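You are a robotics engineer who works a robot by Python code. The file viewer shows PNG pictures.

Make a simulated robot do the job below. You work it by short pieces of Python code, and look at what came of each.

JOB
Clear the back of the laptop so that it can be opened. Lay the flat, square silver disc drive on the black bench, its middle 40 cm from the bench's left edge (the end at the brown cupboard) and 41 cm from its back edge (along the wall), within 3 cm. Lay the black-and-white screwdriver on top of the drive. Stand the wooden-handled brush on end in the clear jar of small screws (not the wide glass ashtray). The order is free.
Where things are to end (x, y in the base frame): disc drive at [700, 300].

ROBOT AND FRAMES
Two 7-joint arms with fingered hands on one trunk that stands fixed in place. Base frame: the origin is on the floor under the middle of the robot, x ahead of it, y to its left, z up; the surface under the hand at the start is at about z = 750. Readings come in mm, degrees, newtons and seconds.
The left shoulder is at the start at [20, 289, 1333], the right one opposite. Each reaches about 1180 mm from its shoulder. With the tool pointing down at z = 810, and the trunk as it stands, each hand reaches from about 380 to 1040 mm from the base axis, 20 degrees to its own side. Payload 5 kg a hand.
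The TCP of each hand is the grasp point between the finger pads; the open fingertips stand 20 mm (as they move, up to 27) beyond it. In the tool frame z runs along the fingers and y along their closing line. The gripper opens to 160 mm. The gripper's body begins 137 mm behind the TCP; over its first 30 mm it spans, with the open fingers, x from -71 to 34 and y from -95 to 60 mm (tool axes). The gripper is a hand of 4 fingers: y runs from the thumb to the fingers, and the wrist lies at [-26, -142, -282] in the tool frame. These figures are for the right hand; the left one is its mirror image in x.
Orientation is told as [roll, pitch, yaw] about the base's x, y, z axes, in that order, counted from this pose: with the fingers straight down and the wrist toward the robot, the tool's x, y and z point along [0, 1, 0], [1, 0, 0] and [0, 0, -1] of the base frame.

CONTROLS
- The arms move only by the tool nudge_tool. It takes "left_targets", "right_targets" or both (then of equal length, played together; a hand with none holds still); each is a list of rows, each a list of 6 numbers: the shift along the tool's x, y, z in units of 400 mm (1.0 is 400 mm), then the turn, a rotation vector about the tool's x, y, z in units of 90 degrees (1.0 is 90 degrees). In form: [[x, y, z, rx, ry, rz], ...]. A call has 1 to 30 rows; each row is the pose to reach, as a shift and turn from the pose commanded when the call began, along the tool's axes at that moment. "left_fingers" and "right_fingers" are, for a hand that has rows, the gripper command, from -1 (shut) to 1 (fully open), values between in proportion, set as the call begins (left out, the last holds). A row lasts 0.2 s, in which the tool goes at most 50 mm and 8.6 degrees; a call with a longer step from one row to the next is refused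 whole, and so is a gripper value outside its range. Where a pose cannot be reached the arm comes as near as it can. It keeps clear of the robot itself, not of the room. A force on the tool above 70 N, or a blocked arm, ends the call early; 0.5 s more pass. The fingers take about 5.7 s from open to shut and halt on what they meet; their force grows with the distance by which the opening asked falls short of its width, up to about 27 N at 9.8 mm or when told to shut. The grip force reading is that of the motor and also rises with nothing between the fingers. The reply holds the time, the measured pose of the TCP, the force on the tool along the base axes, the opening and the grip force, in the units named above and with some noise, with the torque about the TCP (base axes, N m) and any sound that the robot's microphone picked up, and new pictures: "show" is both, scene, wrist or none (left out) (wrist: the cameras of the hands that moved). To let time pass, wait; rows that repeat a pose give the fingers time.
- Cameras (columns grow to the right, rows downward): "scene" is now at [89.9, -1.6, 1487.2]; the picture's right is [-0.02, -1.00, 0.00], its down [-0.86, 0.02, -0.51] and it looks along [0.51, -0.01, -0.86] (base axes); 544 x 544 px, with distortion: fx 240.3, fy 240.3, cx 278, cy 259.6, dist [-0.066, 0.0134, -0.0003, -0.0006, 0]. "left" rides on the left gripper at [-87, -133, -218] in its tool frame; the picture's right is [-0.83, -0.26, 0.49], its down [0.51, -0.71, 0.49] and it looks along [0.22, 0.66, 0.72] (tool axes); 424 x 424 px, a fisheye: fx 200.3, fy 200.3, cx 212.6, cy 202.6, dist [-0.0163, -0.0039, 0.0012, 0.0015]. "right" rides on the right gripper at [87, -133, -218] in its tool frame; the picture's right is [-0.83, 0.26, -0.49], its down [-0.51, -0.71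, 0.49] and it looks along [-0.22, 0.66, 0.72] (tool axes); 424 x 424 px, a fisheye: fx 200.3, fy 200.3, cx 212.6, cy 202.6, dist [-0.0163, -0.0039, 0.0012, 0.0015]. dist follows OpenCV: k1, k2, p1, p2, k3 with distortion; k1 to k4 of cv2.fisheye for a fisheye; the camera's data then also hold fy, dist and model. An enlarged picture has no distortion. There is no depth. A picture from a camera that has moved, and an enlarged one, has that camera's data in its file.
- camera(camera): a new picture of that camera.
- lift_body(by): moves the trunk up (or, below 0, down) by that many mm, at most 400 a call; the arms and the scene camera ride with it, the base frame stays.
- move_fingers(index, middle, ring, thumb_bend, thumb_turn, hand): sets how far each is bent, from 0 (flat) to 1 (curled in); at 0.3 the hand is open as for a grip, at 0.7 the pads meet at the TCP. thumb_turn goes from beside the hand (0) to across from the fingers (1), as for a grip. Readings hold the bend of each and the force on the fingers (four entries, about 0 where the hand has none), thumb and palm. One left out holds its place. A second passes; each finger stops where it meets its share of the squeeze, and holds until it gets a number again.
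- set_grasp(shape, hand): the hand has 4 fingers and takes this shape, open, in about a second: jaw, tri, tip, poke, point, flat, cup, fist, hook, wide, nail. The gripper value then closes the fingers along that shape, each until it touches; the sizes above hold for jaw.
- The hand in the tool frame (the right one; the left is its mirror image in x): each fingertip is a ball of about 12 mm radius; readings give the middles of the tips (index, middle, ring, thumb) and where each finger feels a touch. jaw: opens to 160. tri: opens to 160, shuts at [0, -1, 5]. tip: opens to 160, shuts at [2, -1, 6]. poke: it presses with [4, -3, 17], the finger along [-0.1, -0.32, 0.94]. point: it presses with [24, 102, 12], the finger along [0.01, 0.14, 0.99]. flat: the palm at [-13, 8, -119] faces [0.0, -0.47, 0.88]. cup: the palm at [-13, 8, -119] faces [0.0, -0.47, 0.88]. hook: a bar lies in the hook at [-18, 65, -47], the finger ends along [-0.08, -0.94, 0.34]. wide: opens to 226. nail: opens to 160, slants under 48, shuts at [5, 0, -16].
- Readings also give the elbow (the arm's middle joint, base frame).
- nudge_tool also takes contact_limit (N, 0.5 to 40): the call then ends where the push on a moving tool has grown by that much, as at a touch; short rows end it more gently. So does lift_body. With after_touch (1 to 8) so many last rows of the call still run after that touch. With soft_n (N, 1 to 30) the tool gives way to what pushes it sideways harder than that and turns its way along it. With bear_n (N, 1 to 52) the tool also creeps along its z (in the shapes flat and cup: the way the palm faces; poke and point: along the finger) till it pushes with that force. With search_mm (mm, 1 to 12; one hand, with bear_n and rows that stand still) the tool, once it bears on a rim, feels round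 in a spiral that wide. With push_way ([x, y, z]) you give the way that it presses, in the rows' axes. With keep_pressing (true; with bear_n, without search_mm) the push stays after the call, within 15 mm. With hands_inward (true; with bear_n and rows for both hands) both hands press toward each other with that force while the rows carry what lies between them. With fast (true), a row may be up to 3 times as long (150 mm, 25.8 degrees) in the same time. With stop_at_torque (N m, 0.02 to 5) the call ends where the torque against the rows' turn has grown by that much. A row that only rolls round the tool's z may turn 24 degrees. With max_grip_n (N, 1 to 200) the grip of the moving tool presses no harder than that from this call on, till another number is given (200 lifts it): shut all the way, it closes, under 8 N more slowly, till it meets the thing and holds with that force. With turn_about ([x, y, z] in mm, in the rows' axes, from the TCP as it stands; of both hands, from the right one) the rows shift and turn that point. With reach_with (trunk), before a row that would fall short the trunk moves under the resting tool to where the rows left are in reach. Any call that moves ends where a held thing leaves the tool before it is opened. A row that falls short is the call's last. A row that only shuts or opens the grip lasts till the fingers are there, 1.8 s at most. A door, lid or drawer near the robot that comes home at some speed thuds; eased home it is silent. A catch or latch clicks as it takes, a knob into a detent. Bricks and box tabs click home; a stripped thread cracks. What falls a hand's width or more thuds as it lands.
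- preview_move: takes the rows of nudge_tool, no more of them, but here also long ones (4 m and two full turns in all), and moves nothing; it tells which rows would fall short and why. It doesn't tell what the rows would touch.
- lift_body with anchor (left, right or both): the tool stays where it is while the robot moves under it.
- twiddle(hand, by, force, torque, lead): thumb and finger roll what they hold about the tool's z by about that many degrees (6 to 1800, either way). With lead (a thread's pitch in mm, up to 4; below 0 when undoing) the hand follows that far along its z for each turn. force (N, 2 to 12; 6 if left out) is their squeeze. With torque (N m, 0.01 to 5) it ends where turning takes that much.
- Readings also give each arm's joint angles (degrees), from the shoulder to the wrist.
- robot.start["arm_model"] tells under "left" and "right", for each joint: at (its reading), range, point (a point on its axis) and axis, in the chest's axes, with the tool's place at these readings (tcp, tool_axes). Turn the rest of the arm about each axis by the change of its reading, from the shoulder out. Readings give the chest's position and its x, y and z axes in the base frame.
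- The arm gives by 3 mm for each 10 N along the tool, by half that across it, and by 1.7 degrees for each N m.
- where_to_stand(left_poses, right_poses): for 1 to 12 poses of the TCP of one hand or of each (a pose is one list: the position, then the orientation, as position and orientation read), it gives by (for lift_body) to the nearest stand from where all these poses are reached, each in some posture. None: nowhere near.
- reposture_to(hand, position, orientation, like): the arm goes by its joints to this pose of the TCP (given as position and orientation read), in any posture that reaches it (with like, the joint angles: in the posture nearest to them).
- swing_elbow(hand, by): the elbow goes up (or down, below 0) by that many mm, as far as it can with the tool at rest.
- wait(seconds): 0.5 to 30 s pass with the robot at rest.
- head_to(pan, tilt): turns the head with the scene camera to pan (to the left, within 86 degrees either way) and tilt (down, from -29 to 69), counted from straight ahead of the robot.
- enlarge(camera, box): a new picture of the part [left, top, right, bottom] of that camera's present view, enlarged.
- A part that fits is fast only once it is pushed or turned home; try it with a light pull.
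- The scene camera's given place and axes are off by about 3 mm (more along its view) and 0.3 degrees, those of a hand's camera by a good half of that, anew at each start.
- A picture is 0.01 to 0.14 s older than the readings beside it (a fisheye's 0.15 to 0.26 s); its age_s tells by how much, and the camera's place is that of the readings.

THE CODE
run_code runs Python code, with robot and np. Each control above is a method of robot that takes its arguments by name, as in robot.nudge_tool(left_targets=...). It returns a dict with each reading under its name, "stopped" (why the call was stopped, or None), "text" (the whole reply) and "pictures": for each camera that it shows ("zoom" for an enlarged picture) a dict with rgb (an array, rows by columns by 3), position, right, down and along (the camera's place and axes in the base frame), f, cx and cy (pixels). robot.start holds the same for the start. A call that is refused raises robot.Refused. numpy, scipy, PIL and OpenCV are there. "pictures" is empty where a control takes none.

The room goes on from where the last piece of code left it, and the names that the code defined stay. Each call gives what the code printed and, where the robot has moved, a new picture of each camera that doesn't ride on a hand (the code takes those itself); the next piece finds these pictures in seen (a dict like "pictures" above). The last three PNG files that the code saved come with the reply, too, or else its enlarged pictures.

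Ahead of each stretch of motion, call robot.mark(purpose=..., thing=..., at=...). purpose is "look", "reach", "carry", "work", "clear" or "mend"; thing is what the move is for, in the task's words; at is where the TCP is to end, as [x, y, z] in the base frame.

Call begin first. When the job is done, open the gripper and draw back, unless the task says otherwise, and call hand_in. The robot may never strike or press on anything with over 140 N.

Request:
begin()

```text
The code runs in /workdir/runs/start0.
t: 0.0
left_position: [716.6, 305.8, 998.3]
left_orientation: [0.1, 0.1, 0.0]
left_contact_force: [0.2, -0.4, 0.7]
left_moment: [0.0, 0.0, -0.02]
left_grip_width: 159.7
left_finger_force: 0.1
left_shape: jaw
left_bend: [0.3, 0.3, 0.3, 0.3, 0.97]
left_finger forces: [0.0, 0.0, 0.0, 0.0, 0.0, 0.1]
left_fingertips: [[-10.7, 91.1, 4.4], [19.1, 92.3, 6.1], [48.2, 92.9, 0.2], [-0.2, -92.9, 3.3]]
left_joint angles: [137.5, 5.1, -1.9, 110.6, -5.3, 10.5, -0.1]
left_elbow: [347.1, 330.1, 1638.2]
right_position: [700.1, -329.8, 1044.8]
right_orientation: [0.0, 0.0, 0.0]
right_contact_force: [-0.8, 0.0, -0.1]
right_moment: [-0.01, 0.01, -0.03]
right_grip_width: 159.7
right_finger_force: 0.1
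right_shape: jaw
right_bend: [0.3, 0.3, 0.3, 0.3, 0.97]
right_finger forces: [0.0, 0.0, 0.0, 0.1, 0.0, 0.0]
right_fingertips: [[10.7, 91.1, 5.1], [-19.0, 91.8, 5.3], [-47.9, 92.7, 0.2], [0.9, -92.9, 2.8]]
right_joint angles: [143.9, 7.4, -3.5, 113.2, -10.2, 6.9, 2.1]
right_elbow: [308.9, -347.2, 1672.0]
trunk travel left (down, up): [-334.0, 356.0]
chest position: [11.6, -1.5, 1331.0]
chest axes: [[1.0, -0.0002, -0.0079], [0.0002, 1.0, 0.0002], [0.0079, -0.0002, 1.0]]
head pan, tilt: [-1.2, 58.6]
at 0 s; pictures: scene
```

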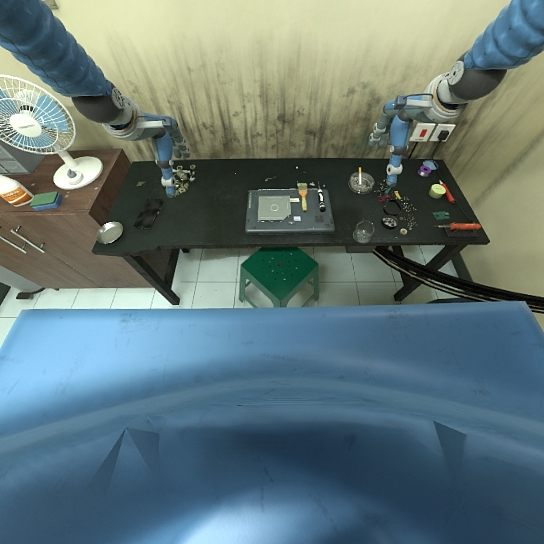

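```python
from PIL import Image
import json
print(robot.start.keys())
p=robot.start['pictures']['scene']
print({k:v for k,v in p.items() if k!='rgb'})
print(robot.start['arm_model'])
def save(p,n):
    Image.fromarray(np.asarray(p['rgb']).astype(np.uint8)).save(n)
Z={}
for n,b in dict(lap=[236,160,346,270],right=[335,150,445,260],left=[90,145,220,275]).items():
    r=robot.enlarge(camera='scene',box=b)
    z=r['pictures']['zoom'];Z[n]=z
    print(n,z['rgb'].shape,{k:v for k,v in z.items() if k!='rgb'})
    save(z,n+'.png')
```

```text
dict_keys(['stopped', 'text', 't', 'left_position', 'left_orientation', 'left_contact_force', 'left_moment', 'left_grip_width', 'left_finger_force', 'left_shape', 'left_bend', 'left_finger forces', 'left_fingertips', 'left_joint angles', 'left_elbow', 'right_position', 'right_orientation', 'right_contact_force', 'right_moment', 'right_grip_width', 'right_finger_force', 'right_shape', 'right_bend', 'right_finger forces', 'right_fingertips', 'right_joint angles', 'right_elbow', 'trunk travel left (down, up)', 'chest position', 'chest axes', 'head pan, tilt', 'pictures', 'arm_model'])
{'position': array([  89.9,   -1.6, 1487.2]), 'right': array([-0.0209, -0.9998,  0.    ]), 'down': array([-0.8578,  0.0179, -0.5137]), 'along': array([ 0.5136, -0.0107, -0.858 ]), 'f': 240.3, 'cx': 278.0, 'cy': 259.6, 'fy': 240.3, 'dist': array([-0.066 ,  0.0134, -0.0003, -0.0006,  0.    ]), 'model': 'radial', 'age_s': 0.069}
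{'left': {'at': [137.52, 5.06, -1.87, 110.58, -5.27, 10.53, -0.14], 'range': [[-66.0, 170.0], [-23.0, 147.0], [-147.0, 147.0], [2.0, 144.0], [-164.0, 164.0], [-115.0, 115.0], [-172.0, 172.0]], 'point': [[9.4, 208.4, 1.0], [9.4, 289.3, 1.0], [98.9, 301.1, 100.2], [333.3, 329.9, 308.6], [424.6, 333.0, 207.0], [553.4, 332.8, -42.4], [587.1, 332.8, -85.8]], 'axis': [[0.0, -1.0, 0.0002], [-0.7428, 0.0001, 0.6695], [-0.6669, -0.0883, -0.7399], [-0.0832, 0.9956, -0.0438], [-0.4589, 0.0007, 0.8885], [0.0016, -1.0, 0.0017], [-0.6135, 0.0003, 0.7897]], 'slides': [False, False, False, False, False, False, False], 'tcp': [700.0, 306.3, -322.2], 'tool_axes': [[0.0003, 1.0, -0.0002], [0.9999, -0.0003, 0.0147], [0.0147, -0.0002, -0.9999]]}, 'right': {'at': [143.93, 7.39, -3.46, 113.17, -10.22, 6.88, 2.1], 'range': [[-66.0, 170.0], [-23.0, 147.0], [-147.0, 147.0], [2.0, 144.0], [-164.0, 164.0], [-115.0, 115.0], [-172.0, 172.0]], 'point': [[9.4, -208.0, 1.1], [9.4, -288.9, 1.1], [86.9, -306.1, 109.2], [295.7, -348.4, 341.2], [393.0, -353.9, 245.6], [537.5, -355.2, 4.9], [571.2, -355.2, -38.5]], 'axis': [[0.0, -1.0, 0.0002], [0.8129, -0.0001, -0.5824], [0.5776, -0.1286, 0.8062], [0.1239, 0.9899, 0.0691], [0.5146, -0.0045, -0.8574], [0.0286, -0.9993, 0.0224], [0.6135, -0.0002, -0.7897]], 'slides': [False, False, False, False, False, False, False], 'tcp': [684.0, -328.8, -274.9], 'tool_axes': [[0.0004, 1.0, 0.0001], [0.9999, -0.0004, 0.0147], [0.0147, 0.0001, -0.9999]]}}
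lap (544, 544, 3) {'position': array([  89.9,   -1.6, 1487.2]), 'right': array([-0.0209, -0.9998,  0.    ]), 'down': array([-0.8578,  0.0179, -0.5137]), 'along': array([ 0.5136, -0.0107, -0.858 ]), 'f': 1170.2, 'cx': 207.1, 'cy': 492.8, 'age_s': 0.069}
right (544, 544, 3) {'position': array([  89.9,   -1.6, 1487.2]), 'right': array([-0.0209, -0.9998,  0.    ]), 'down': array([-0.8578,  0.0179, -0.5137]), 'along': array([ 0.5136, -0.0107, -0.858 ]), 'f': 1114.1, 'cx': -265.3, 'cy': 536.0, 'age_s': 0.069}
left (544, 544, 3) {'position': array([  89.9,   -1.6, 1487.2]), 'right': array([-0.0209, -0.9998,  0.    ]), 'down': array([-0.8578,  0.0179, -0.5137]), 'along': array([ 0.5136, -0.0107, -0.858 ]), 'f': 939.4, 'cx': 771.4, 'cy': 475.8, 'age_s': 0.069}
at 0 s; pictures: lap.png, right.png, left.png
```

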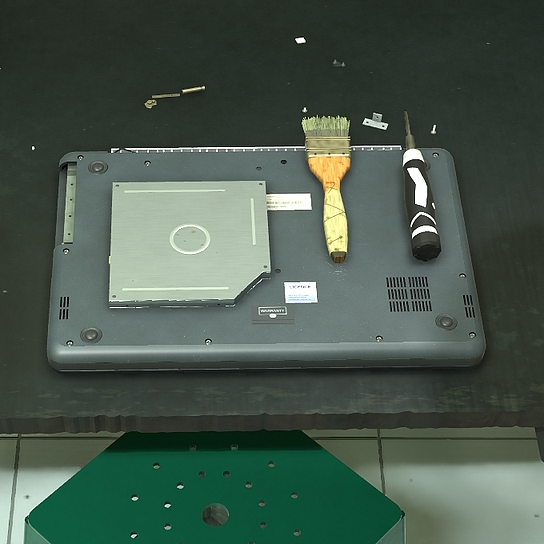

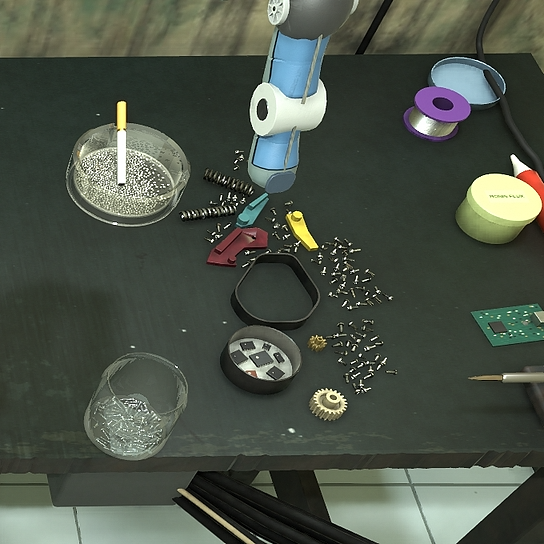

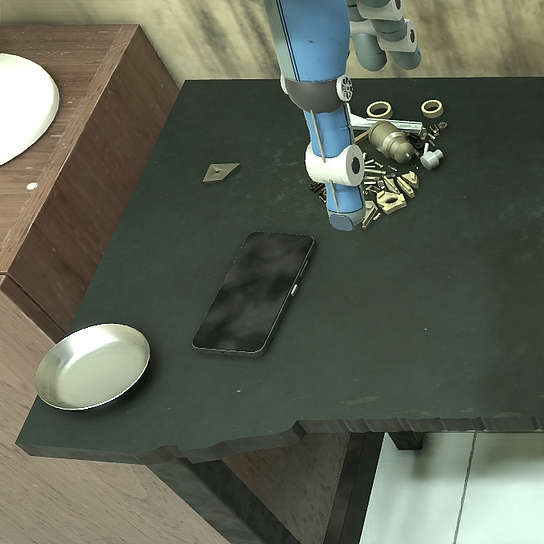

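```python
import cv2
from scipy.spatial.transform import Rotation as Rot
def ray(p,u,v):
    f=p['f'];fy=p.get('fy',f)
    K=np.array([[f,0,p['cx']],[0,fy,p['cy']],[0,0,1.]])
    pt=np.array([[[u,v]]],float)
    if 'dist' in p and p['dist'] is not None:
        if 'fish' in str(p.get('model')):
            x,y=cv2.fisheye.undistortPoints(pt,K,np.array(p['dist'],float)[:4]).ravel()
        else:
            x,y=cv2.undistortPoints(pt,K,np.array(p['dist'],float)).ravel()
    else:
        x,y=(u-p['cx'])/f,(v-p['cy'])/fy
    d=x*np.array(p['right'])+y*np.array(p['down'])+np.array(p['along'])
    return np.array(p['position'],float),d/np.linalg.norm(d)
def at_z(p,u,v,z):
    o,d=ray(p,u,v);return o+d*(z-o[2])/d[2]
def proj(p,P):
    P=np.atleast_2d(np.array(P,float))-np.array(p['position'])
    c=np.stack([P@np.array(p['right']),P@np.array(p['down']),P@np.array(p['along'])],1)
    f=p['f'];fy=p.get('fy',f)
    K=np.array([[f,0,p['cx']],[0,fy,p['cy']],[0,0,1.]])
    if 'dist' in p and p['dist'] is not None:
        if 'fish' in str(p.get('model')):
            return cv2.fisheye.projectPoints(c[None],np.zeros(3),np.zeros(3),K,np.array(p['dist'],float)[:4])[0].reshape(-1,2)
        return cv2.projectPoints(c,np.zeros(3),np.zeros(3),K,np.array(p['dist'],float))[0].reshape(-1,2)
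    return np.stack([c[:,0]/c[:,2]*f+p['cx'],c[:,1]/c[:,2]*fy+p['cy']],1)
def tri(obs):
    A=np.zeros((3,3));b=np.zeros(3);R=[]
    for p,u,v in obs:
        o,d=ray(p,u,v);M=np.eye(3)-np.outer(d,d);A+=M;b+=M@o;R.append((o,M))
    X=np.linalg.solve(A,b)
    return X,[round(float(np.linalg.norm(M@(X-o))),1) for o,M in R]
np.set_printoptions(precision=1,suppress=True)
H={}
for c in ['left','right']:
    r=robot.camera(camera=c);H[c]=r['pictures'][c]
    print({k:v for k,v in H[c].items() if k!='rgb'})
    Image.fromarray(H[c]['rgb']).resize((848,848),Image.LANCZOS).save(c+'0.png')
for n,uv in dict(bl=(185,80),fl=(17,443),b2=(540,78),f2=(540,417)).items(): print(n,at_z(Z['left'],*uv,750))
```

```text
{'position': array([ 583.1,  218.9, 1215.9]), 'right': array([-0.3, -0.8, -0.5]), 'down': array([-0.7,  0.5, -0.5]), 'along': array([ 0.7,  0.2, -0.7]), 'f': 200.3, 'cx': 212.6, 'cy': 202.6, 'fy': 200.3, 'dist': array([-0., -0.,  0.,  0.]), 'model': 'fisheye', 'age_s': 0.17}
{'position': array([ 567. , -242.7, 1264.6]), 'right': array([ 0.3, -0.8,  0.5]), 'down': array([-0.7, -0.5, -0.5]), 'along': array([ 0.7, -0.2, -0.7]), 'f': 200.3, 'cx': 212.6, 'cy': 202.6, 'fy': 200.3, 'dist': array([-0., -0.,  0.,  0.]), 'model': 'fisheye', 'age_s': 0.255}
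bl [1110.4  694.6  750. ]
fl [581.6 693.1 750. ]
b2 [1105.1  260.8  750. ]
f2 [600.9 207.7 750. ]
at 0 s; pictures: left0.png, right0.png
```

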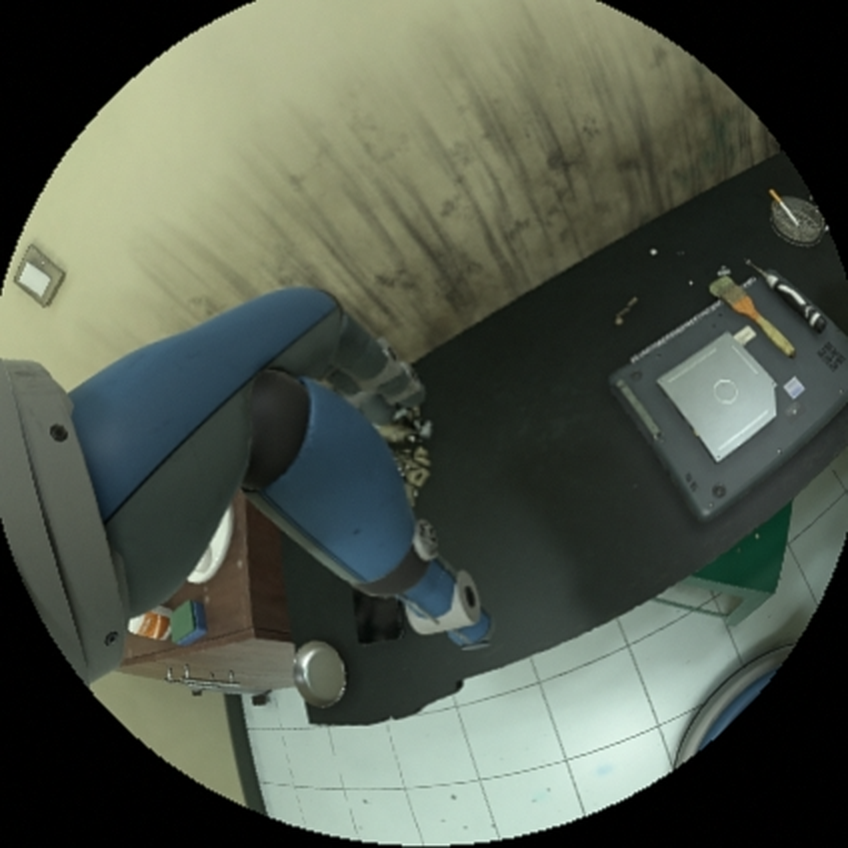

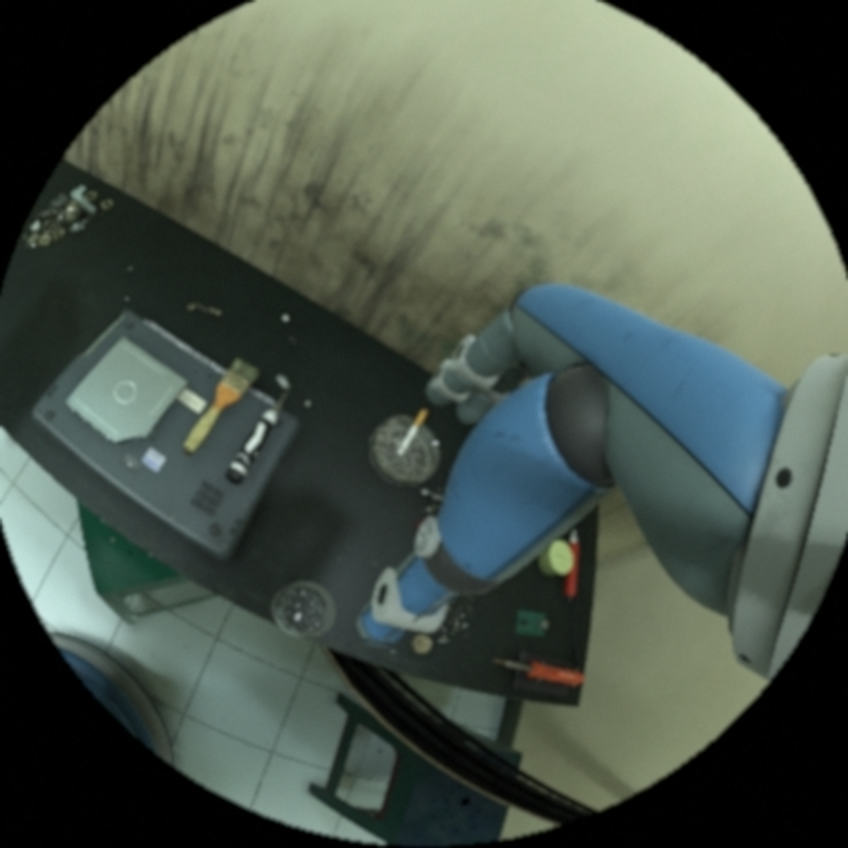

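```python
def zoom(cam,b,n,up=2):
    r=robot.enlarge(camera=cam,box=b)
    z=r['pictures']['zoom'];Z[n]=z
    im=Image.fromarray(z['rgb'])
    print(n,im.size,z['f'])
    im.resize((im.size[0]*up,im.size[1]*up),Image.LANCZOS).save(n+'.png')
    return z
zoom('scene',[250,170,335,255],'sL')
zoom('left',[295,120,424,270],'lL')
zoom('right',[10,145,160,295],'rL')
```

```text
sL (544, 544) 1518.1
lL (424, 424) 98.9
rL (424, 424) 160.2
at 0 s; pictures: sL.png, lL.png, rL.png
```

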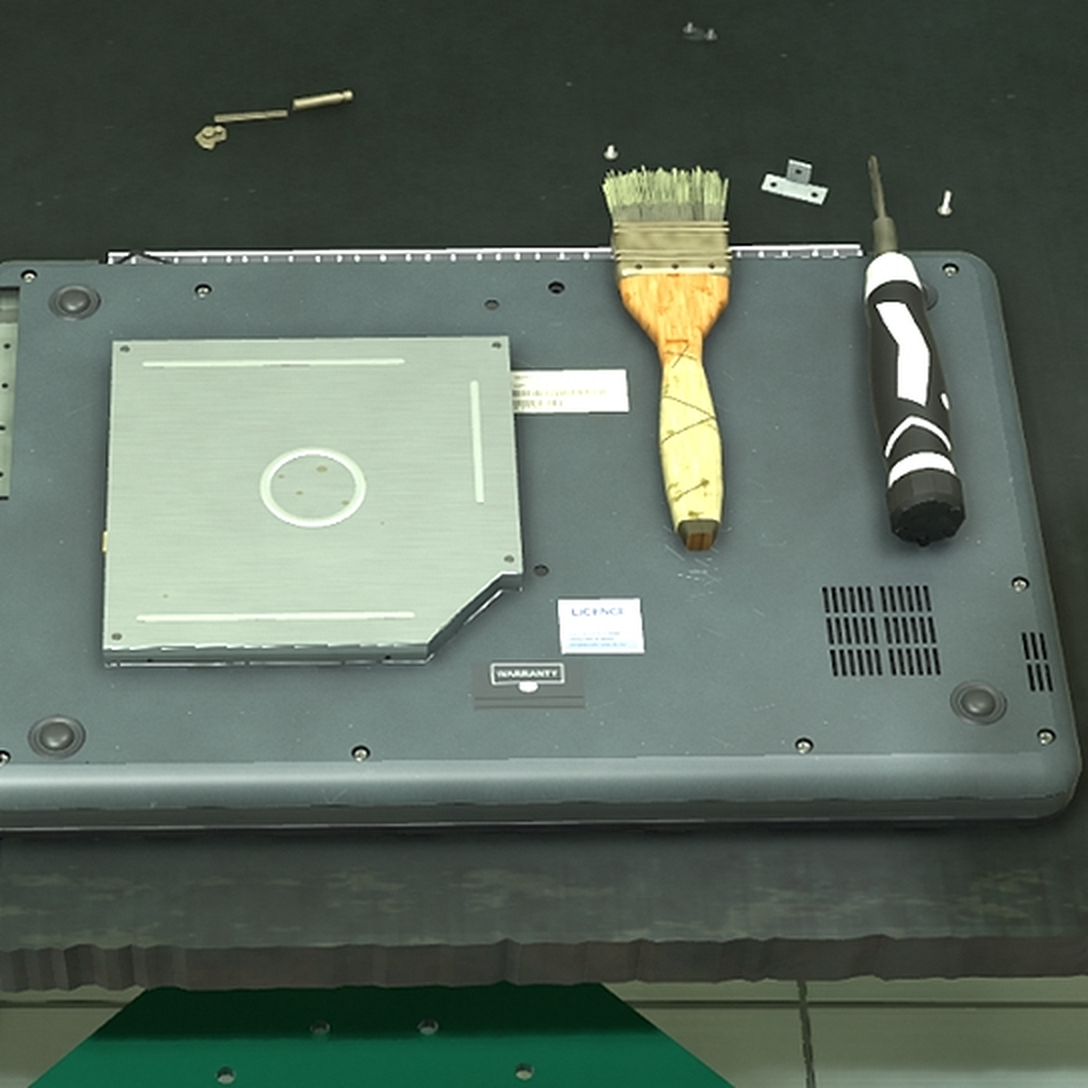

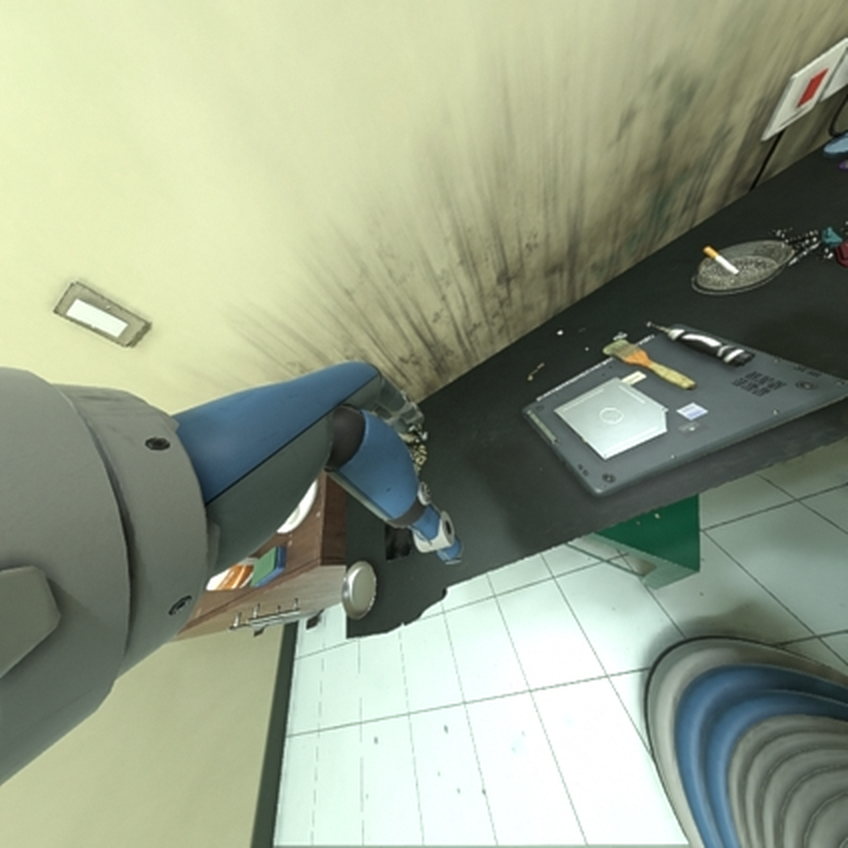

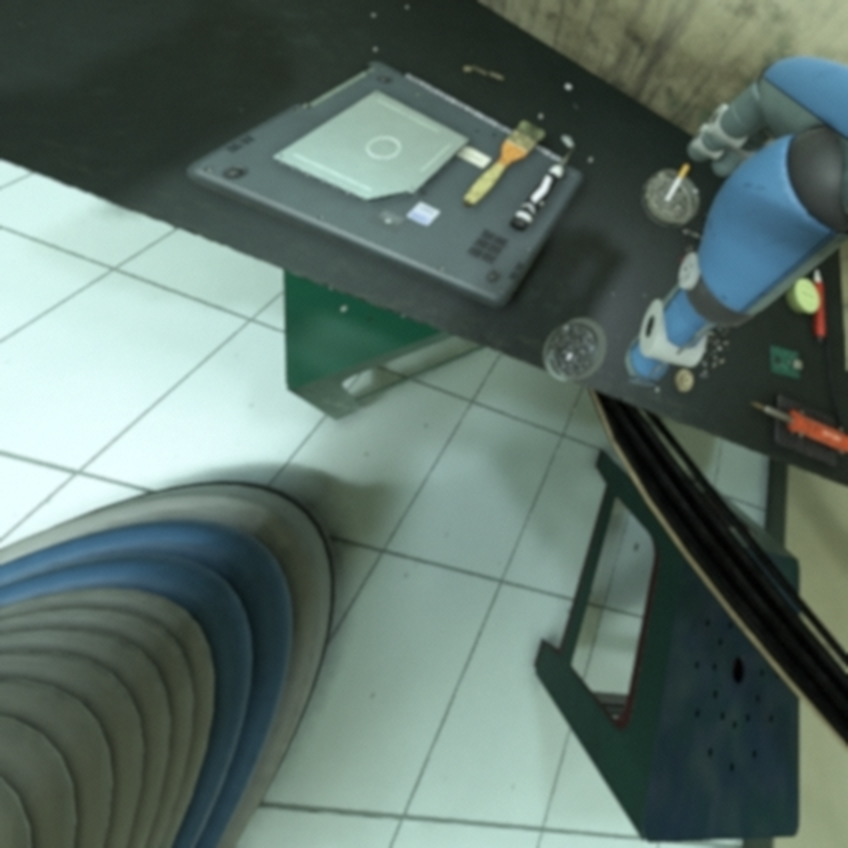

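```python
zoom('left',[330,168,390,228],'lD')
zoom('right',[33,165,95,227],'rD')
zoom('right',[85,175,155,245],'rT')
```

```text
lD (424, 424) 695.5
rD (424, 424) 659.8
rT (424, 424) 910.0
at 0 s; pictures: lD.png, rD.png, rT.png
```

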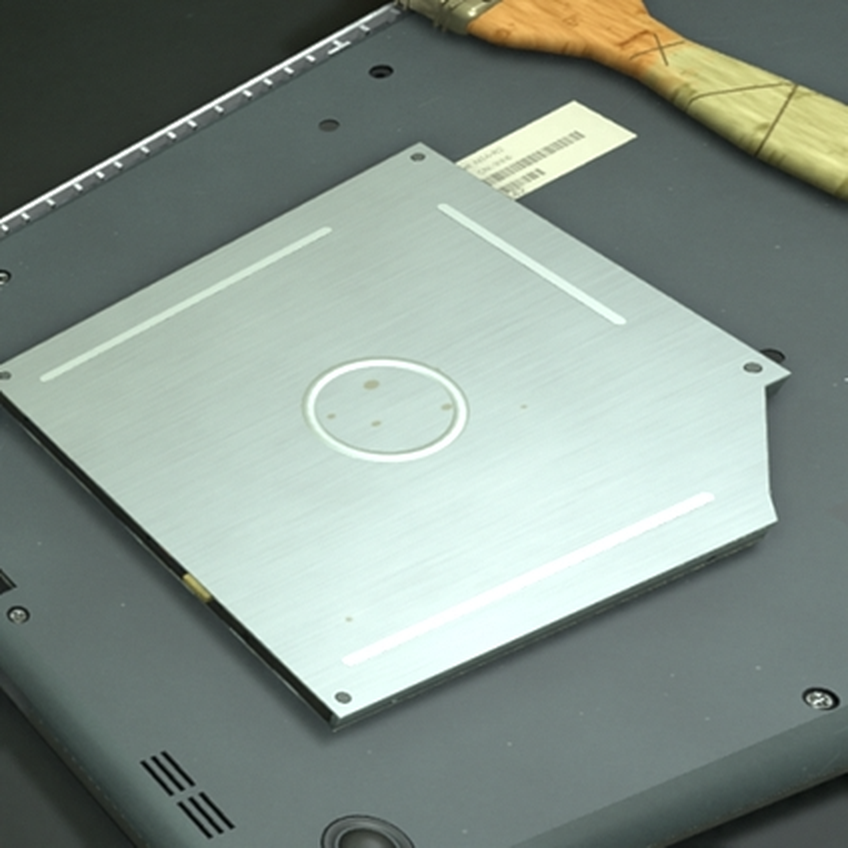

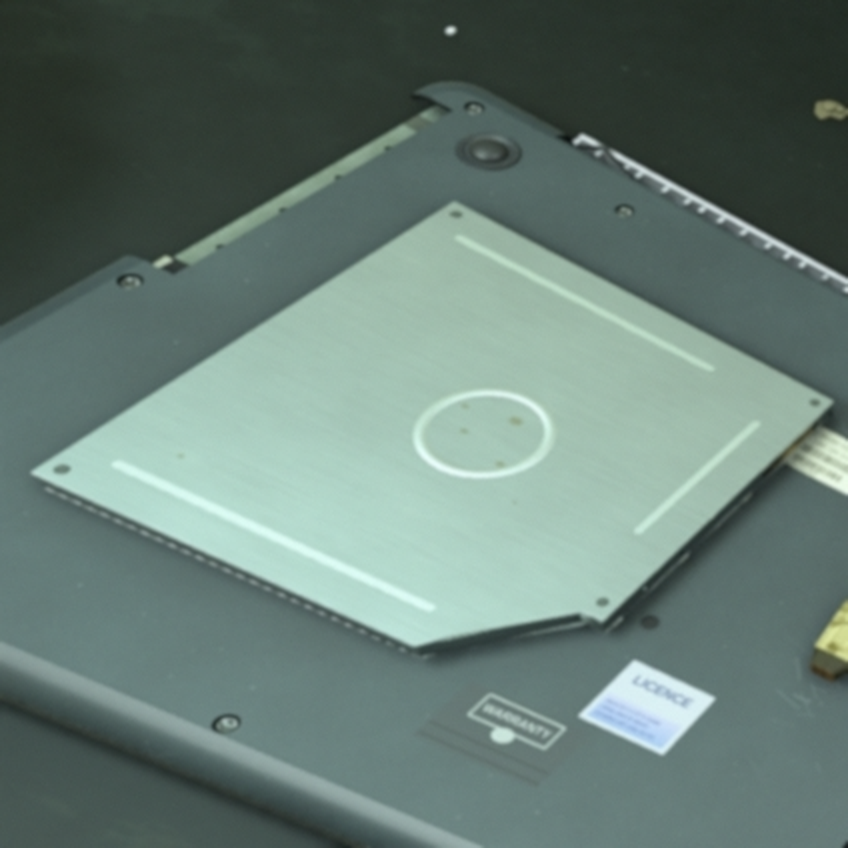

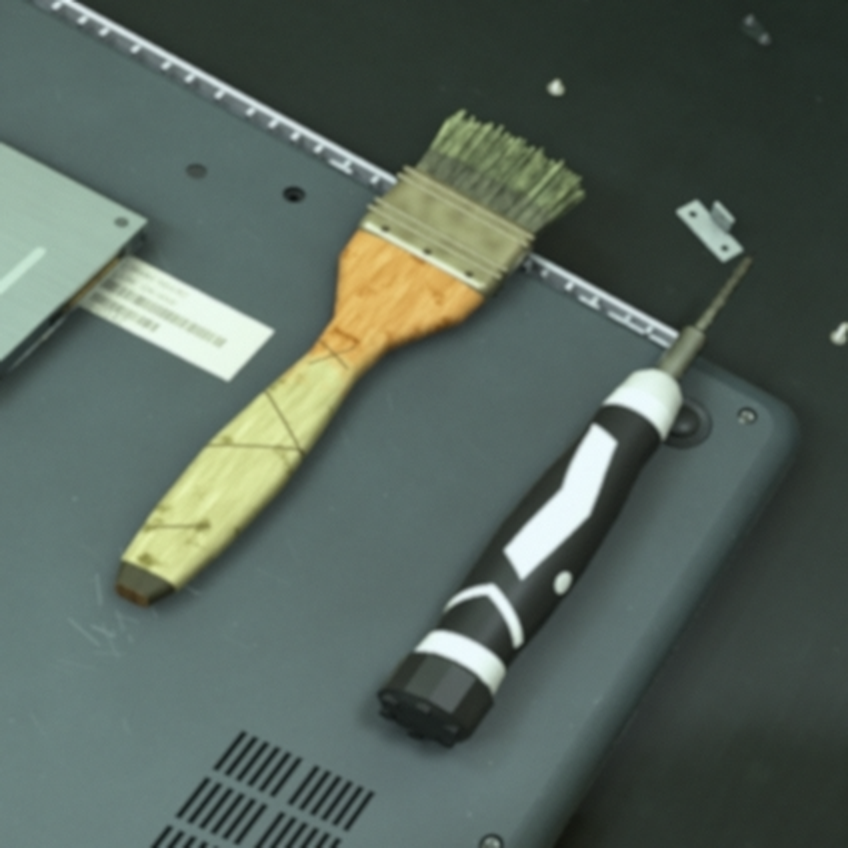

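```python
def O(n,u,v): return (Z[n],(u+.5)/2-.5,(v+.5)/2-.5)
def T(name,*o):
    X,e=tri([O(*a) for a in o]);print(name,X,e);return X
T('drive screw BL',('sL',125,349),('lD',4,375),('rD',456,214))
T('drive screw BR',('sL',497,345),('lD',418,157),('rD',814,402),('rT',121,222))
T('drive screw FL',('sL',117,636),('lD',343,697),('rD',62,469))
T('drive screw FR',('sL',509,559),('lD',752,367),('rD',602,602))
T('drive c FL',('sL',103,650),('lD',336,720),('rD',30,472))
T('drive c BR',('sL',509,337),('lD',420,142),('rD',834,402))
T('drive c BL',('sL',113,340),('rD',455,201))
T('drive c FR1',('sL',522,572),('lD',790,373),('rD',603,623))
T('drive c FR2',('sL',427,645),('lD',777,519),('rD',417,647))
T('ring',('sL',313,488),('lD',386,410),('rD',484,434))
T('lap hole',('sL',556,288),('lD',381,72),('rT',293,194))
T('lap dot',('sL',491,304),('lD',329,125),('rT',196,171))
T('lap label',('sL',626,369),('lD',574,101),('rT',274,331))
T('lap label2',('sL',628,411),('lD',636,136),('rT',229,380))
T('lap screw',('sL',361,753),('lD',820,699),('rD',227,722))
T('lic',('sL',644,652),('rD',664,754))
T('brush end',('sL',699,541),('rT',134,595))
T('brush rivet mid',('sL',676,267),('rT',428,251))
T('brush rivet L',('sL',638,267),('rT',386,229))
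T('brush rivet R',('sL',712,266),('rT',470,273))
T('brush tip L',('sL',605,175),('rT',459,112))
T('brush tip R',('sL',727,175),('rT',584,182))
T('brush x',('sL',716,419),('rT',303,451))
T('sd tip',('sL',872,157),('rT',748,258))
T('sd end',('sL',927,521),('rT',420,719))
T('sd dot',('sL',946,401),('rT',563,582))
T('sd collar',('sL',883,220),('rT',694,331))
T('bench plate',('sL',774,185),('rT',693,214))
T('bench plate2',('sL',814,194),('rT',725,248))
T('bench screw',('sL',611,153),('rT',556,88))
zoom('scene',[343,212,383,252],'sJ')
zoom('right',[127,280,177,330],'rJ')
zoom('left',[350,125,415,185],'lT')
```

```text
drive screw BL [807.7  59.2 786.9] [1.4, 0.9, 1.3]
drive screw BR [808.  -60.2 786.5] [1.2, 1.2, 1.3, 1.0]
drive screw FL [687.8  59.2 787.3] [1.2, 1.1, 0.7]
drive screw FR [716.9 -60.2 786.4] [0.4, 0.7, 0.8]
drive c FL [684.1  63.6 785.8] [1.5, 1.1, 1.0]
drive c BR [811.8 -64.4 785.7] [0.8, 0.8, 1.4]
drive c BL [811.1  62.3 788.3] [1.1, 1.1]
drive c FR1 [712.1 -64.2 785.5] [0.2, 0.6, 0.5]
drive c FR2 [684.3 -34.4 785.7] [0.3, 0.5, 0.7]
ring [746.9  -0.5 786.6] [0.8, 0.8, 1.0]
lap hole [843.6 -82.  776.4] [0.8, 0.9, 1.6]
lap dot [835.8 -60.3 776.8] [0.5, 0.9, 1.3]
lap label [ 805.7 -102.5  776.5] [0.4, 1.0, 1.2]
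lap label2 [ 788.  -102.3  776. ] [0.4, 0.9, 1.3]
lap screw [650.1 -13.4 777.2] [0.8, 1.1, 0.8]
lic [ 688.6 -100.3  775.8] [0.4, 0.4]
brush end [ 729.9 -120.2  778.7] [0.1, 0.1]
brush rivet mid [ 844.3 -120.4  784.4] [1.2, 1.2]
brush rivet L [ 844.3 -108.2  784.3] [0.9, 0.9]
brush rivet R [ 844.9 -132.3  783.9] [1.1, 1.1]
brush tip L [ 890.9 -100.4  781.8] [1.1, 1.1]
brush tip R [ 889.2 -140.5  783.5] [2.0, 2.0]
brush x [ 778.8 -128.8  781.4] [0.6, 0.6]
sd tip [ 894.8 -190.2  784.2] [1.0, 1.0]
sd end [ 730.9 -190.   784.7] [0.1, 0.1]
sd dot [ 775.3 -200.   790.9] [0.2, 0.2]
sd collar [ 862.1 -190.   786.4] [0.9, 0.9]
bench plate [ 924.6 -164.2  746.6] [1.2, 1.2]
bench plate2 [ 920.  -178.2  746. ] [0.8, 0.8]
bench screw [ 938.5 -107.6  749.9] [1.3, 1.3]
sJ (544, 544) 3168.2
rJ (424, 424) 1062.4
lT (424, 424) 414.1
at 0 s; pictures: sJ.png, rJ.png, lT.png
```

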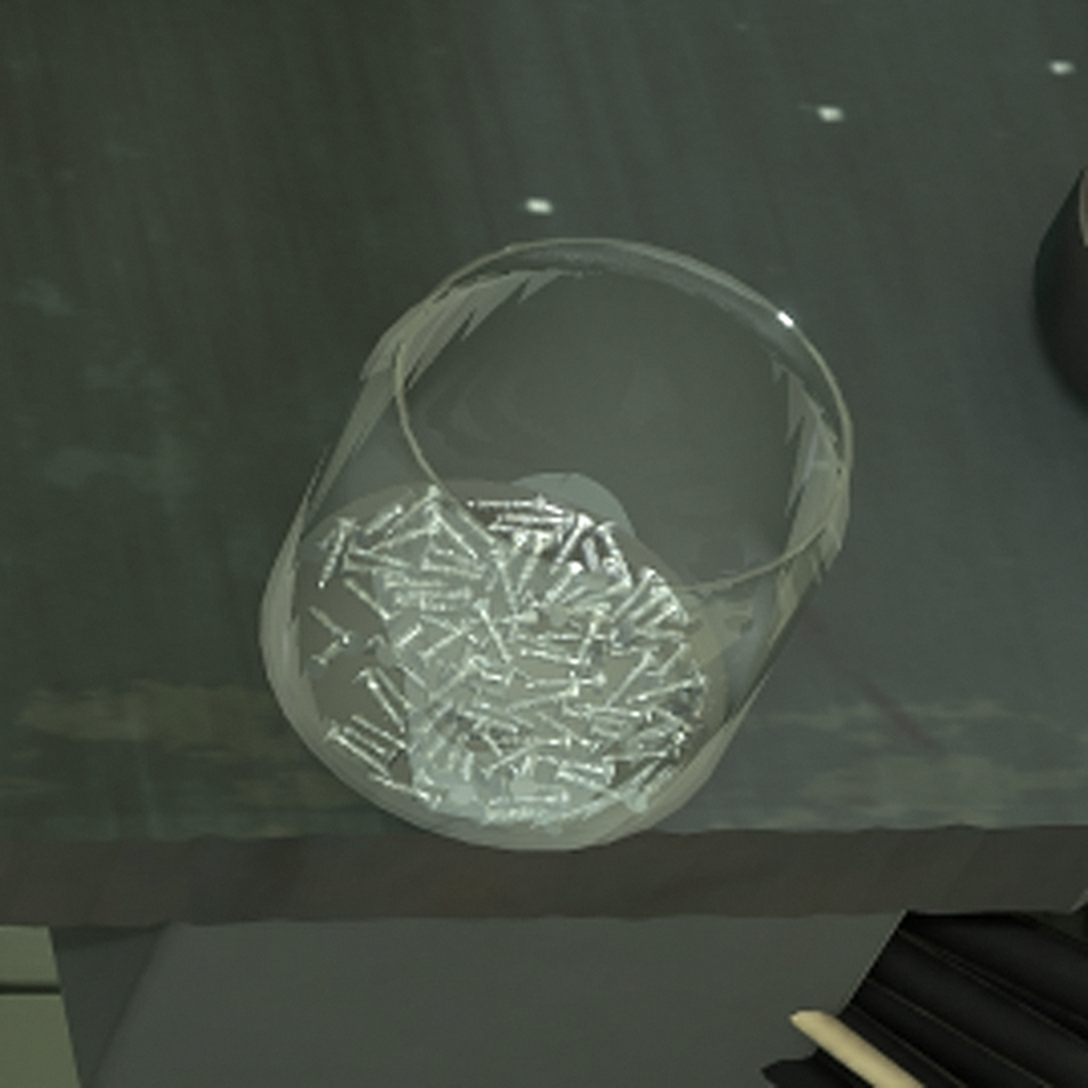

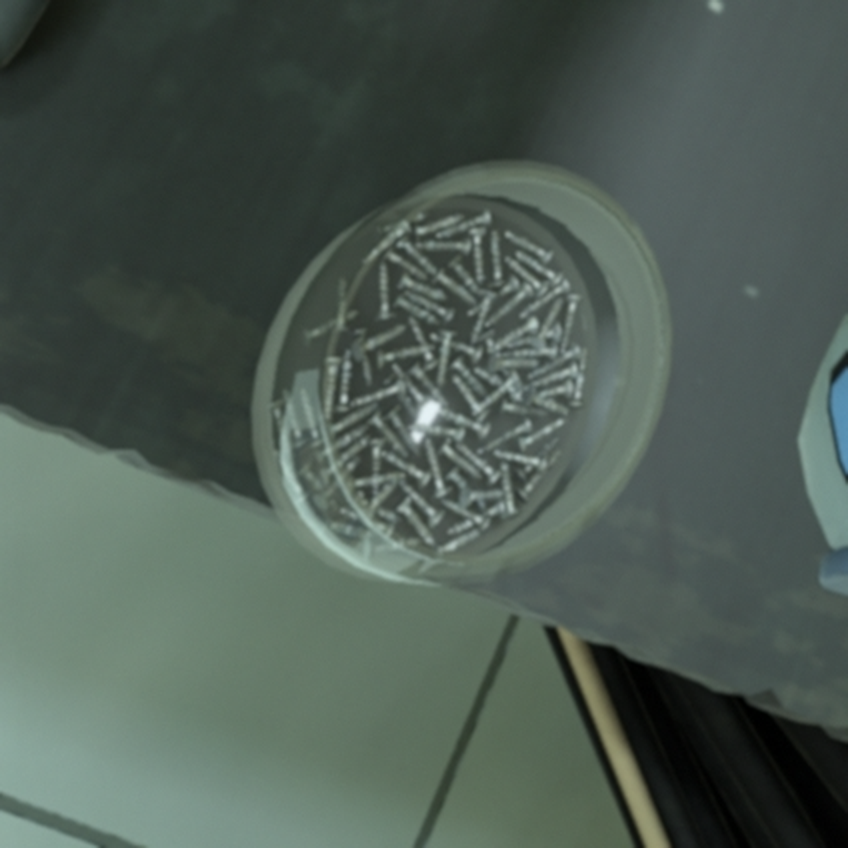

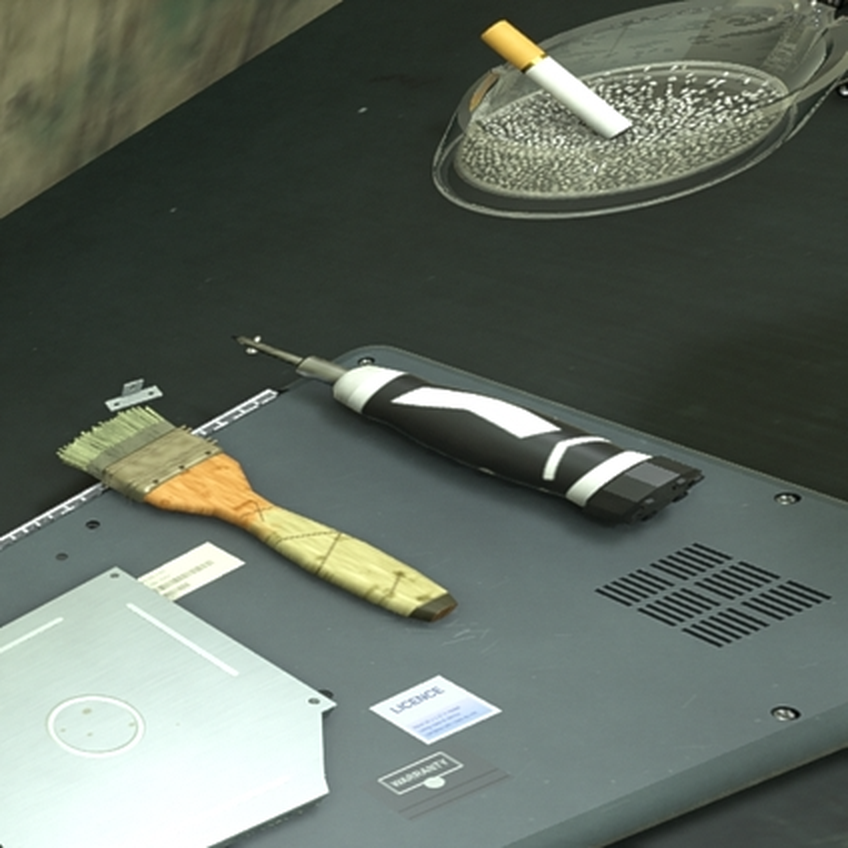

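```python
from scipy.optimize import least_squares
A=[('sJ',p) for p in [(397,370),(410,435),(440,480),(700,587),(780,562),(835,510),(851,440),(835,380),(787,318),(700,262),(600,239),(520,245),(450,280)]]+[('rJ',p) for p in [(669,340),(650,250),(600,192),(520,163),(440,180),(370,250),(325,350),(325,430),(350,500),(400,545),(460,562),(560,535),(640,440)]]
def res(x,A=A): return [np.linalg.norm(at_z(*O(n,*p),x[2])[:2]-x[:2])-x[3] for n,p in A]
s=least_squares(res,[630,-320,820,35]);print('rim',s.x,s.fun)
B=[('sJ',p) for p in [(261,630),(280,715),(340,785),(430,832),(540,850),(630,830),(690,790)]]+[('rJ',p) for p in [(252,410),(270,320),(330,245),(270,500),(330,565),(400,583)]]
s=least_squares(lambda x:res(x,B),[630,-320,760,35]);print('base',s.x,s.fun)
T('spot',('sJ',829,113),('rJ',715,6))
T('brush end',('sL',699,541),('rT',134,595),('lT',445,612))
T('brush rivet mid',('sL',676,267),('rT',428,251),('lT',183,467))
T('brush rivet L',('sL',638,267),('rT',386,229),('lT',156,481))
T('brush rivet R',('sL',712,266),('rT',470,273),('lT',211,453))
T('sd tip',('sL',872,157),('rT',748,258),('lT',234,337))
T('sd end',('sL',927,521),('rT',420,719),('lT',660,497))
T('sd collar',('sL',883,220),('rT',694,331),('lT',304,364))
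T('sd chevron',('sL',912,417),('rT',490,586),('lT',557,444))
T('bench plate',('sL',774,185),('rT',693,214),('lT',119,404))
T('bench plate2',('sL',814,194),('rT',725,248),('lT',147,394))
T('lic',('sL',644,652),('rD',664,754),('lT',501,712))
for u,v in [(660,430),(722,430),(662,350),(702,350),(620,285),(731,285),(672,520),(721,520)]: print('brush',at_z(*O('sL',u,v),781))
for u,v in [(866,285),(921,285),(873,390),(948,390),(885,460),(954,460),(888,500),(964,500)]: print('sd',at_z(*O('sL',u,v),787))
for u,v in [(60,160),(452,155),(48,355),(485,355)]: print('lap',at_z(Z['lap'],u,v,770))
for u,v in [(316,237),(265,355),(365,228),(420,185)]: print('phone/junk',at_z(Z['left'],u,v,755))
```

```text
rim [ 629.1 -334.3  806.3   30.9] [ 0.6  0.1 -0.5 -1.  -1.3 -1.3 -1.5 -1.3 -1.1 -0.6 -0.2  0.3  0.2  1.5
  0.8  0.1  0.3  0.5 -1.  -0.7 -0.4  0.6  1.1  1.5  2.   1.2]
base [ 627.2 -332.6  750.3   32.4] [ 1.4  1.4  0.8 -0.2 -0.7 -1.1 -0.7 -1.5 -0.7 -0.9 -0.8  0.7  2.3]
spot [ 693.7 -362.6  800.3] [15.6, 15.6]
brush end [ 728.1 -120.4  780.7] [0.5, 1.1, 1.0]
brush rivet mid [ 841.8 -120.7  786.7] [0.9, 1.9, 1.0]
brush rivet L [ 842.1 -108.5  786.5] [0.8, 1.5, 0.8]
brush rivet R [ 841.5 -132.6  787. ] [0.8, 2.2, 1.5]
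sd tip [ 892.2 -190.2  787.4] [1.4, 1.1, 0.6]
sd end [ 728.9 -190.1  787.9] [1.1, 0.9, 0.7]
sd collar [ 858.9 -189.9  789. ] [0.4, 2.0, 1.6]
sd chevron [ 761.8 -186.8  798.1] [0.2, 0.9, 0.7]
bench plate [ 919.7 -164.4  751.2] [1.1, 2.4, 1.4]
bench plate2 [ 916.9 -178.2  749. ] [0.8, 1.5, 0.8]
lic [ 687.6 -100.3  776.3] [0.3, 1.1, 1.2]
brush [ 774.2 -111.2  781. ]
brush [ 773.8 -130.8  781. ]
brush [ 809.1 -114.3  781. ]
brush [ 808.8 -127.2  781. ]
brush [ 838.7 -102.8  781. ]
brush [ 837.9 -139.   781. ]
brush [ 736.4 -112.2  781. ]
brush [ 736.1 -127.3  781. ]
sd [ 830.7 -181.5  787. ]
sd [ 830.3 -199.3  787. ]
sd [ 784.1 -178.8  787. ]
sd [ 783.6 -202.5  787. ]
sd [ 754.3 -179.3  787. ]
sd [ 753.9 -200.7  787. ]
sd [ 737.7 -178.4  787. ]
sd [ 737.2 -201.8  787. ]
lap [855.7 109.1 770. ]
lap [ 854.7 -229.1  770. ]
lap [645.2 109.1 770. ]
lap [ 638.2 -226.6  770. ]
phone/junk [836.6 470.9 755. ]
phone/junk [677.2 484.7 755. ]
phone/junk [848.9 421.1 755. ]
phone/junk [914.3 373.2 755. ]
at 0 s; pictures: none, as the robot has not moved
```

```python
from scipy.spatial.transform import Slerp
R0=np.array([[0,1,0],[1,0,0],[0,0,-1.]]).T
def Rof(rpy): return Rot.from_euler('xyz',rpy,degrees=True).as_matrix()@R0
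def rpyof(R): return Rot.from_matrix(R@R0.T).as_euler('xyz',degrees=True)
S=dict(robot.start)
def upd(r,hand=None,show=True):
    S.update({k:v for k,v in r.items() if k!='pictures'})
    if show and hand:
        print('t',r.get('t'),'stopped',r.get('stopped'))
        for k,v in r.items():
            if k.startswith(hand): print('  ',k,v)
    return r
def pose(h): return np.array(S[h+'_position'],float),Rof(S[h+'_orientation'])
def asR(o): 
    o=np.array(o,float);return o if o.shape==(3,3) else Rof(o)
def torows(p0,Ra,poses):
    return [list(map(float,np.r_[Ra.T@(p-p0)/400,Rot.from_matrix(Ra.T@R).as_rotvec(degrees=True)/90])) for p,R in poses]
def path(p0,Ra,wps,step=40,astep=7,rad=40,ease=True):
    """flowing path through waypoints (corners rounded), eased at both ends"""
    P=[np.array(p0,float)]+[np.array(w[0],float) for w in wps];Rs=[Ra]+[asR(w[1]) for w in wps]
    c=[max(np.linalg.norm(P[i+1]-P[i])/step,np.degrees(Rot.from_matrix(Rs[i].T@Rs[i+1]).magnitude())/astep,1e-3) for i in range(len(wps))]
    s=np.r_[0,np.cumsum(c)];sl=Slerp(s,Rot.from_matrix(Rs));P=np.array(P)
    def lin(t): return np.array([np.interp(t,s,P[:,k]) for k in range(3)])
    def pos(t):
        for i in range(1,len(s)-1):
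            w=min(rad/step,c[i-1]/2,c[i]/2)
            if abs(t-s[i])<w:
                u=(t-s[i]+w)/(2*w);return (1-u)**2*lin(s[i]-w)+2*u*(1-u)*P[i]+u*u*lin(s[i]+w)
        return lin(t)
    n=1
    while True:
        v=np.array([min(1,(i+1)/3,(n-i)/3) if ease else 1 for i in range(n)])
        if v.sum()>=s[-1]: break
        n+=1
    ts=np.minimum(np.cumsum(v)/v.sum()*s[-1],s[-1])
    return [(pos(t),sl(t).as_matrix()) for t in ts]
def plan(h,wps,**k):
    p0,Ra=pose(h);return torows(p0,Ra,path(p0,Ra,wps,**k))
def go(h,wps,fingers=None,pk={},**k):
    rows=plan(h,wps,**pk);a={h+'_targets':rows}
    if fingers is not None:a[h+'_fingers']=fingers
    print(len(rows),'rows')
    return upd(robot.nudge_tool(**a,**k),h)
def prev(h,wps):
    p0,Ra=pose(h)
    print(robot.preview_move(**{h+'_targets':torows(p0,Ra,[(np.array(w[0],float),asR(w[1])) for w in wps])})['text'])
def gv(w): return w/80-1
prev('left',[([748,2,850],[0,0,0]),([748,2,797],[0,0,0]),([748,2,850],[0,0,0]),([700,300,850],[0,0,0]),([700,300,770],[0,0,0]),([700,300,870],[0,0,0]),([785,-190,870],[0,0,-90]),([785,-190,797],[0,0,-90]),([785,-190,870],[0,0,-90]),([700,300,870],[0,0,-90]),([700,300,780],[0,0,-90])])
prev('right',[([775,-120,850],[0,0,90]),([775,-120,790],[0,0,90]),([775,-120,900],[0,0,90])])
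def Rz(a): return Rot.from_euler('z',a,degrees=True).as_matrix()
def Ry(a): return Rot.from_euler('y',a,degrees=True).as_matrix()
def Rx(a): return Rot.from_euler('x',a,degrees=True).as_matrix()
for tilt in [0,20,35]:
  Rg=Ry(-tilt)@Rof([0,0,90])
  for yaw in [-60,-90,-120,-150]:
    Rf=Rz(yaw)@Ry(80)@Rg
    print('tilt',tilt,'yaw',yaw,rpyof(Rf))
    prev('right',[([775,-120,850],Rg),([775,-120,790],Rg),([775,-120,900],Rg),([630,-334,960],Rf),([630,-334,870],Rf)])
```

```text
left hand would fall short: row 7, 8, 9 (row 7: the arm is stretched; short by 12.0 mm and 2.0 degrees; another posture of the arm reaches the last pose; with reach_with the robot looks for a place from which the rows are in reach)
left fingertips at the last pose, as now bent (base frame): [[687.0, 209.0, 776.0], [717.0, 208.0, 775.0], [746.0, 207.0, 781.0], [698.0, 393.0, 778.0]]
every row is in reach
right fingertips at the last pose, as now bent (base frame): [[763.0, -28.0, 897.0], [793.0, -27.0, 896.0], [822.0, -26.0, 902.0], [774.0, -212.0, 899.0]]
tilt 0 yaw -60 [80.  0. 30.]
every row is in reach
right fingertips at the last pose, as now bent (base frame): [[705.0, -282.0, 882.0], [708.0, -285.0, 852.0], [714.0, -294.0, 824.0], [547.0, -377.0, 871.0]]
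tilt 0 yaw -90 [80.  0.  0.]
every row is in reach
right fingertips at the last pose, as now bent (base frame): [[720.0, -326.0, 882.0], [721.0, -331.0, 852.0], [722.0, -341.0, 824.0], [536.0, -330.0, 871.0]]
tilt 0 yaw -120 [ 80.   0. -30.]
every row is in reach
right fingertips at the last pose, as now bent (base frame): [[711.0, -373.0, 882.0], [710.0, -377.0, 852.0], [706.0, -387.0, 824.0], [550.0, -284.0, 871.0]]
tilt 0 yaw -150 [ 80.   0. -60.]
every row is in reach
right fingertips at the last pose, as now bent (base frame): [[681.0, -409.0, 882.0], [677.0, -411.0, 852.0], [668.0, -418.0, 824.0], [585.0, -251.0, 871.0]]
tilt 20 yaw -60 [60.  0. 30.]
every row is in reach
right fingertips at the last pose, as now bent (base frame): [[703.0, -279.0, 879.0], [711.0, -291.0, 852.0], [722.0, -307.0, 830.0], [547.0, -377.0, 870.0]]
tilt 20 yaw -90 [60.  0.  0.]
every row is in reach
right fingertips at the last pose, as now bent (base frame): [[720.0, -323.0, 879.0], [721.0, -337.0, 852.0], [722.0, -357.0, 830.0], [536.0, -330.0, 870.0]]
tilt 20 yaw -120 [ 60.   0. -30.]
every row is in reach
right fingertips at the last pose, as now bent (base frame): [[713.0, -370.0, 879.0], [707.0, -383.0, 852.0], [698.0, -400.0, 830.0], [550.0, -284.0, 870.0]]
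tilt 20 yaw -150 [ 60.   0. -60.]
every row is in reach
right fingertips at the last pose, as now bent (base frame): [[683.0, -407.0, 879.0], [671.0, -415.0, 852.0], [655.0, -426.0, 830.0], [585.0, -251.0, 870.0]]
tilt 35 yaw -60 [45.  0. 30.]
every row is in reach
right fingertips at the last pose, as now bent (base frame): [[702.0, -278.0, 876.0], [713.0, -295.0, 854.0], [727.0, -316.0, 838.0], [548.0, -378.0, 870.0]]
tilt 35 yaw -90 [45.  0.  0.]
every row is in reach
right fingertips at the last pose, as now bent (base frame): [[720.0, -322.0, 876.0], [721.0, -342.0, 854.0], [722.0, -367.0, 838.0], [536.0, -331.0, 870.0]]
tilt 35 yaw -120 [ 45.   0. -30.]
every row is in reach
right fingertips at the last pose, as now bent (base frame): [[714.0, -369.0, 876.0], [704.0, -387.0, 854.0], [693.0, -409.0, 838.0], [550.0, -285.0, 870.0]]
tilt 35 yaw -150 [ 45.   0. -60.]
every row is in reach
right fingertips at the last pose, as now bent (base frame): [[684.0, -406.0, 876.0], [667.0, -417.0, 854.0], [646.0, -431.0, 838.0], [585.0, -251.0, 870.0]]
at 0 s; pictures: scene
```

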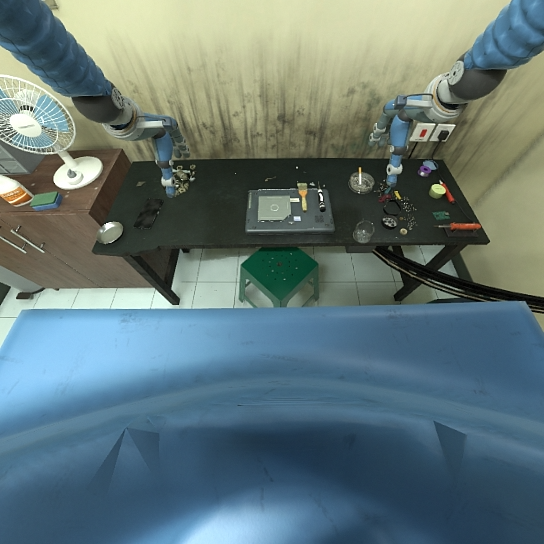

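```python
for yaw in [90,75,60,45]:
    print(yaw)
    prev('right',[([785,-190,870],[0,0,90]),([785,-190,797],[0,0,90]),([785,-190,870],[0,0,90]),([700,300,850],[0,0,yaw]),([700,300,780],[0,0,yaw])])
print(robot.where_to_stand(right_poses=[[785,-190,797,0,0,90],[700,300,780,0,0,90]])['text'])
print(robot.where_to_stand(left_poses=[[785,-190,797,0,0,-90],[700,300,780,0,0,-90]])['text'])
```

```text
90
right hand would fall short: row 5 (row 5: joint 2 at its end (1 is at the shoulder); short by 47.0 mm and 0.0 degrees; the last pose is in reach with the trunk moved by -50.0 mm; with reach_with the robot looks for a place from which the rows are in reach)
right fingertips at the last pose, as now bent (base frame): [[689.0, 392.0, 777.0], [719.0, 393.0, 776.0], [748.0, 394.0, 782.0], [699.0, 208.0, 779.0]]
75
every row is in reach
right fingertips at the last pose, as now bent (base frame): [[712.0, 392.0, 777.0], [742.0, 385.0, 776.0], [770.0, 378.0, 782.0], [675.0, 211.0, 779.0]]
60
every row is in reach
right fingertips at the last pose, as now bent (base frame): [[735.0, 385.0, 777.0], [762.0, 371.0, 776.0], [788.0, 357.0, 782.0], [653.0, 220.0, 779.0]]
45
every row is in reach
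right fingertips at the last pose, as now bent (base frame): [[756.0, 373.0, 777.0], [778.0, 352.0, 776.0], [799.0, 333.0, 782.0], [634.0, 235.0, 779.0]]
by: None
by: None
at 0 s; pictures: scene
```

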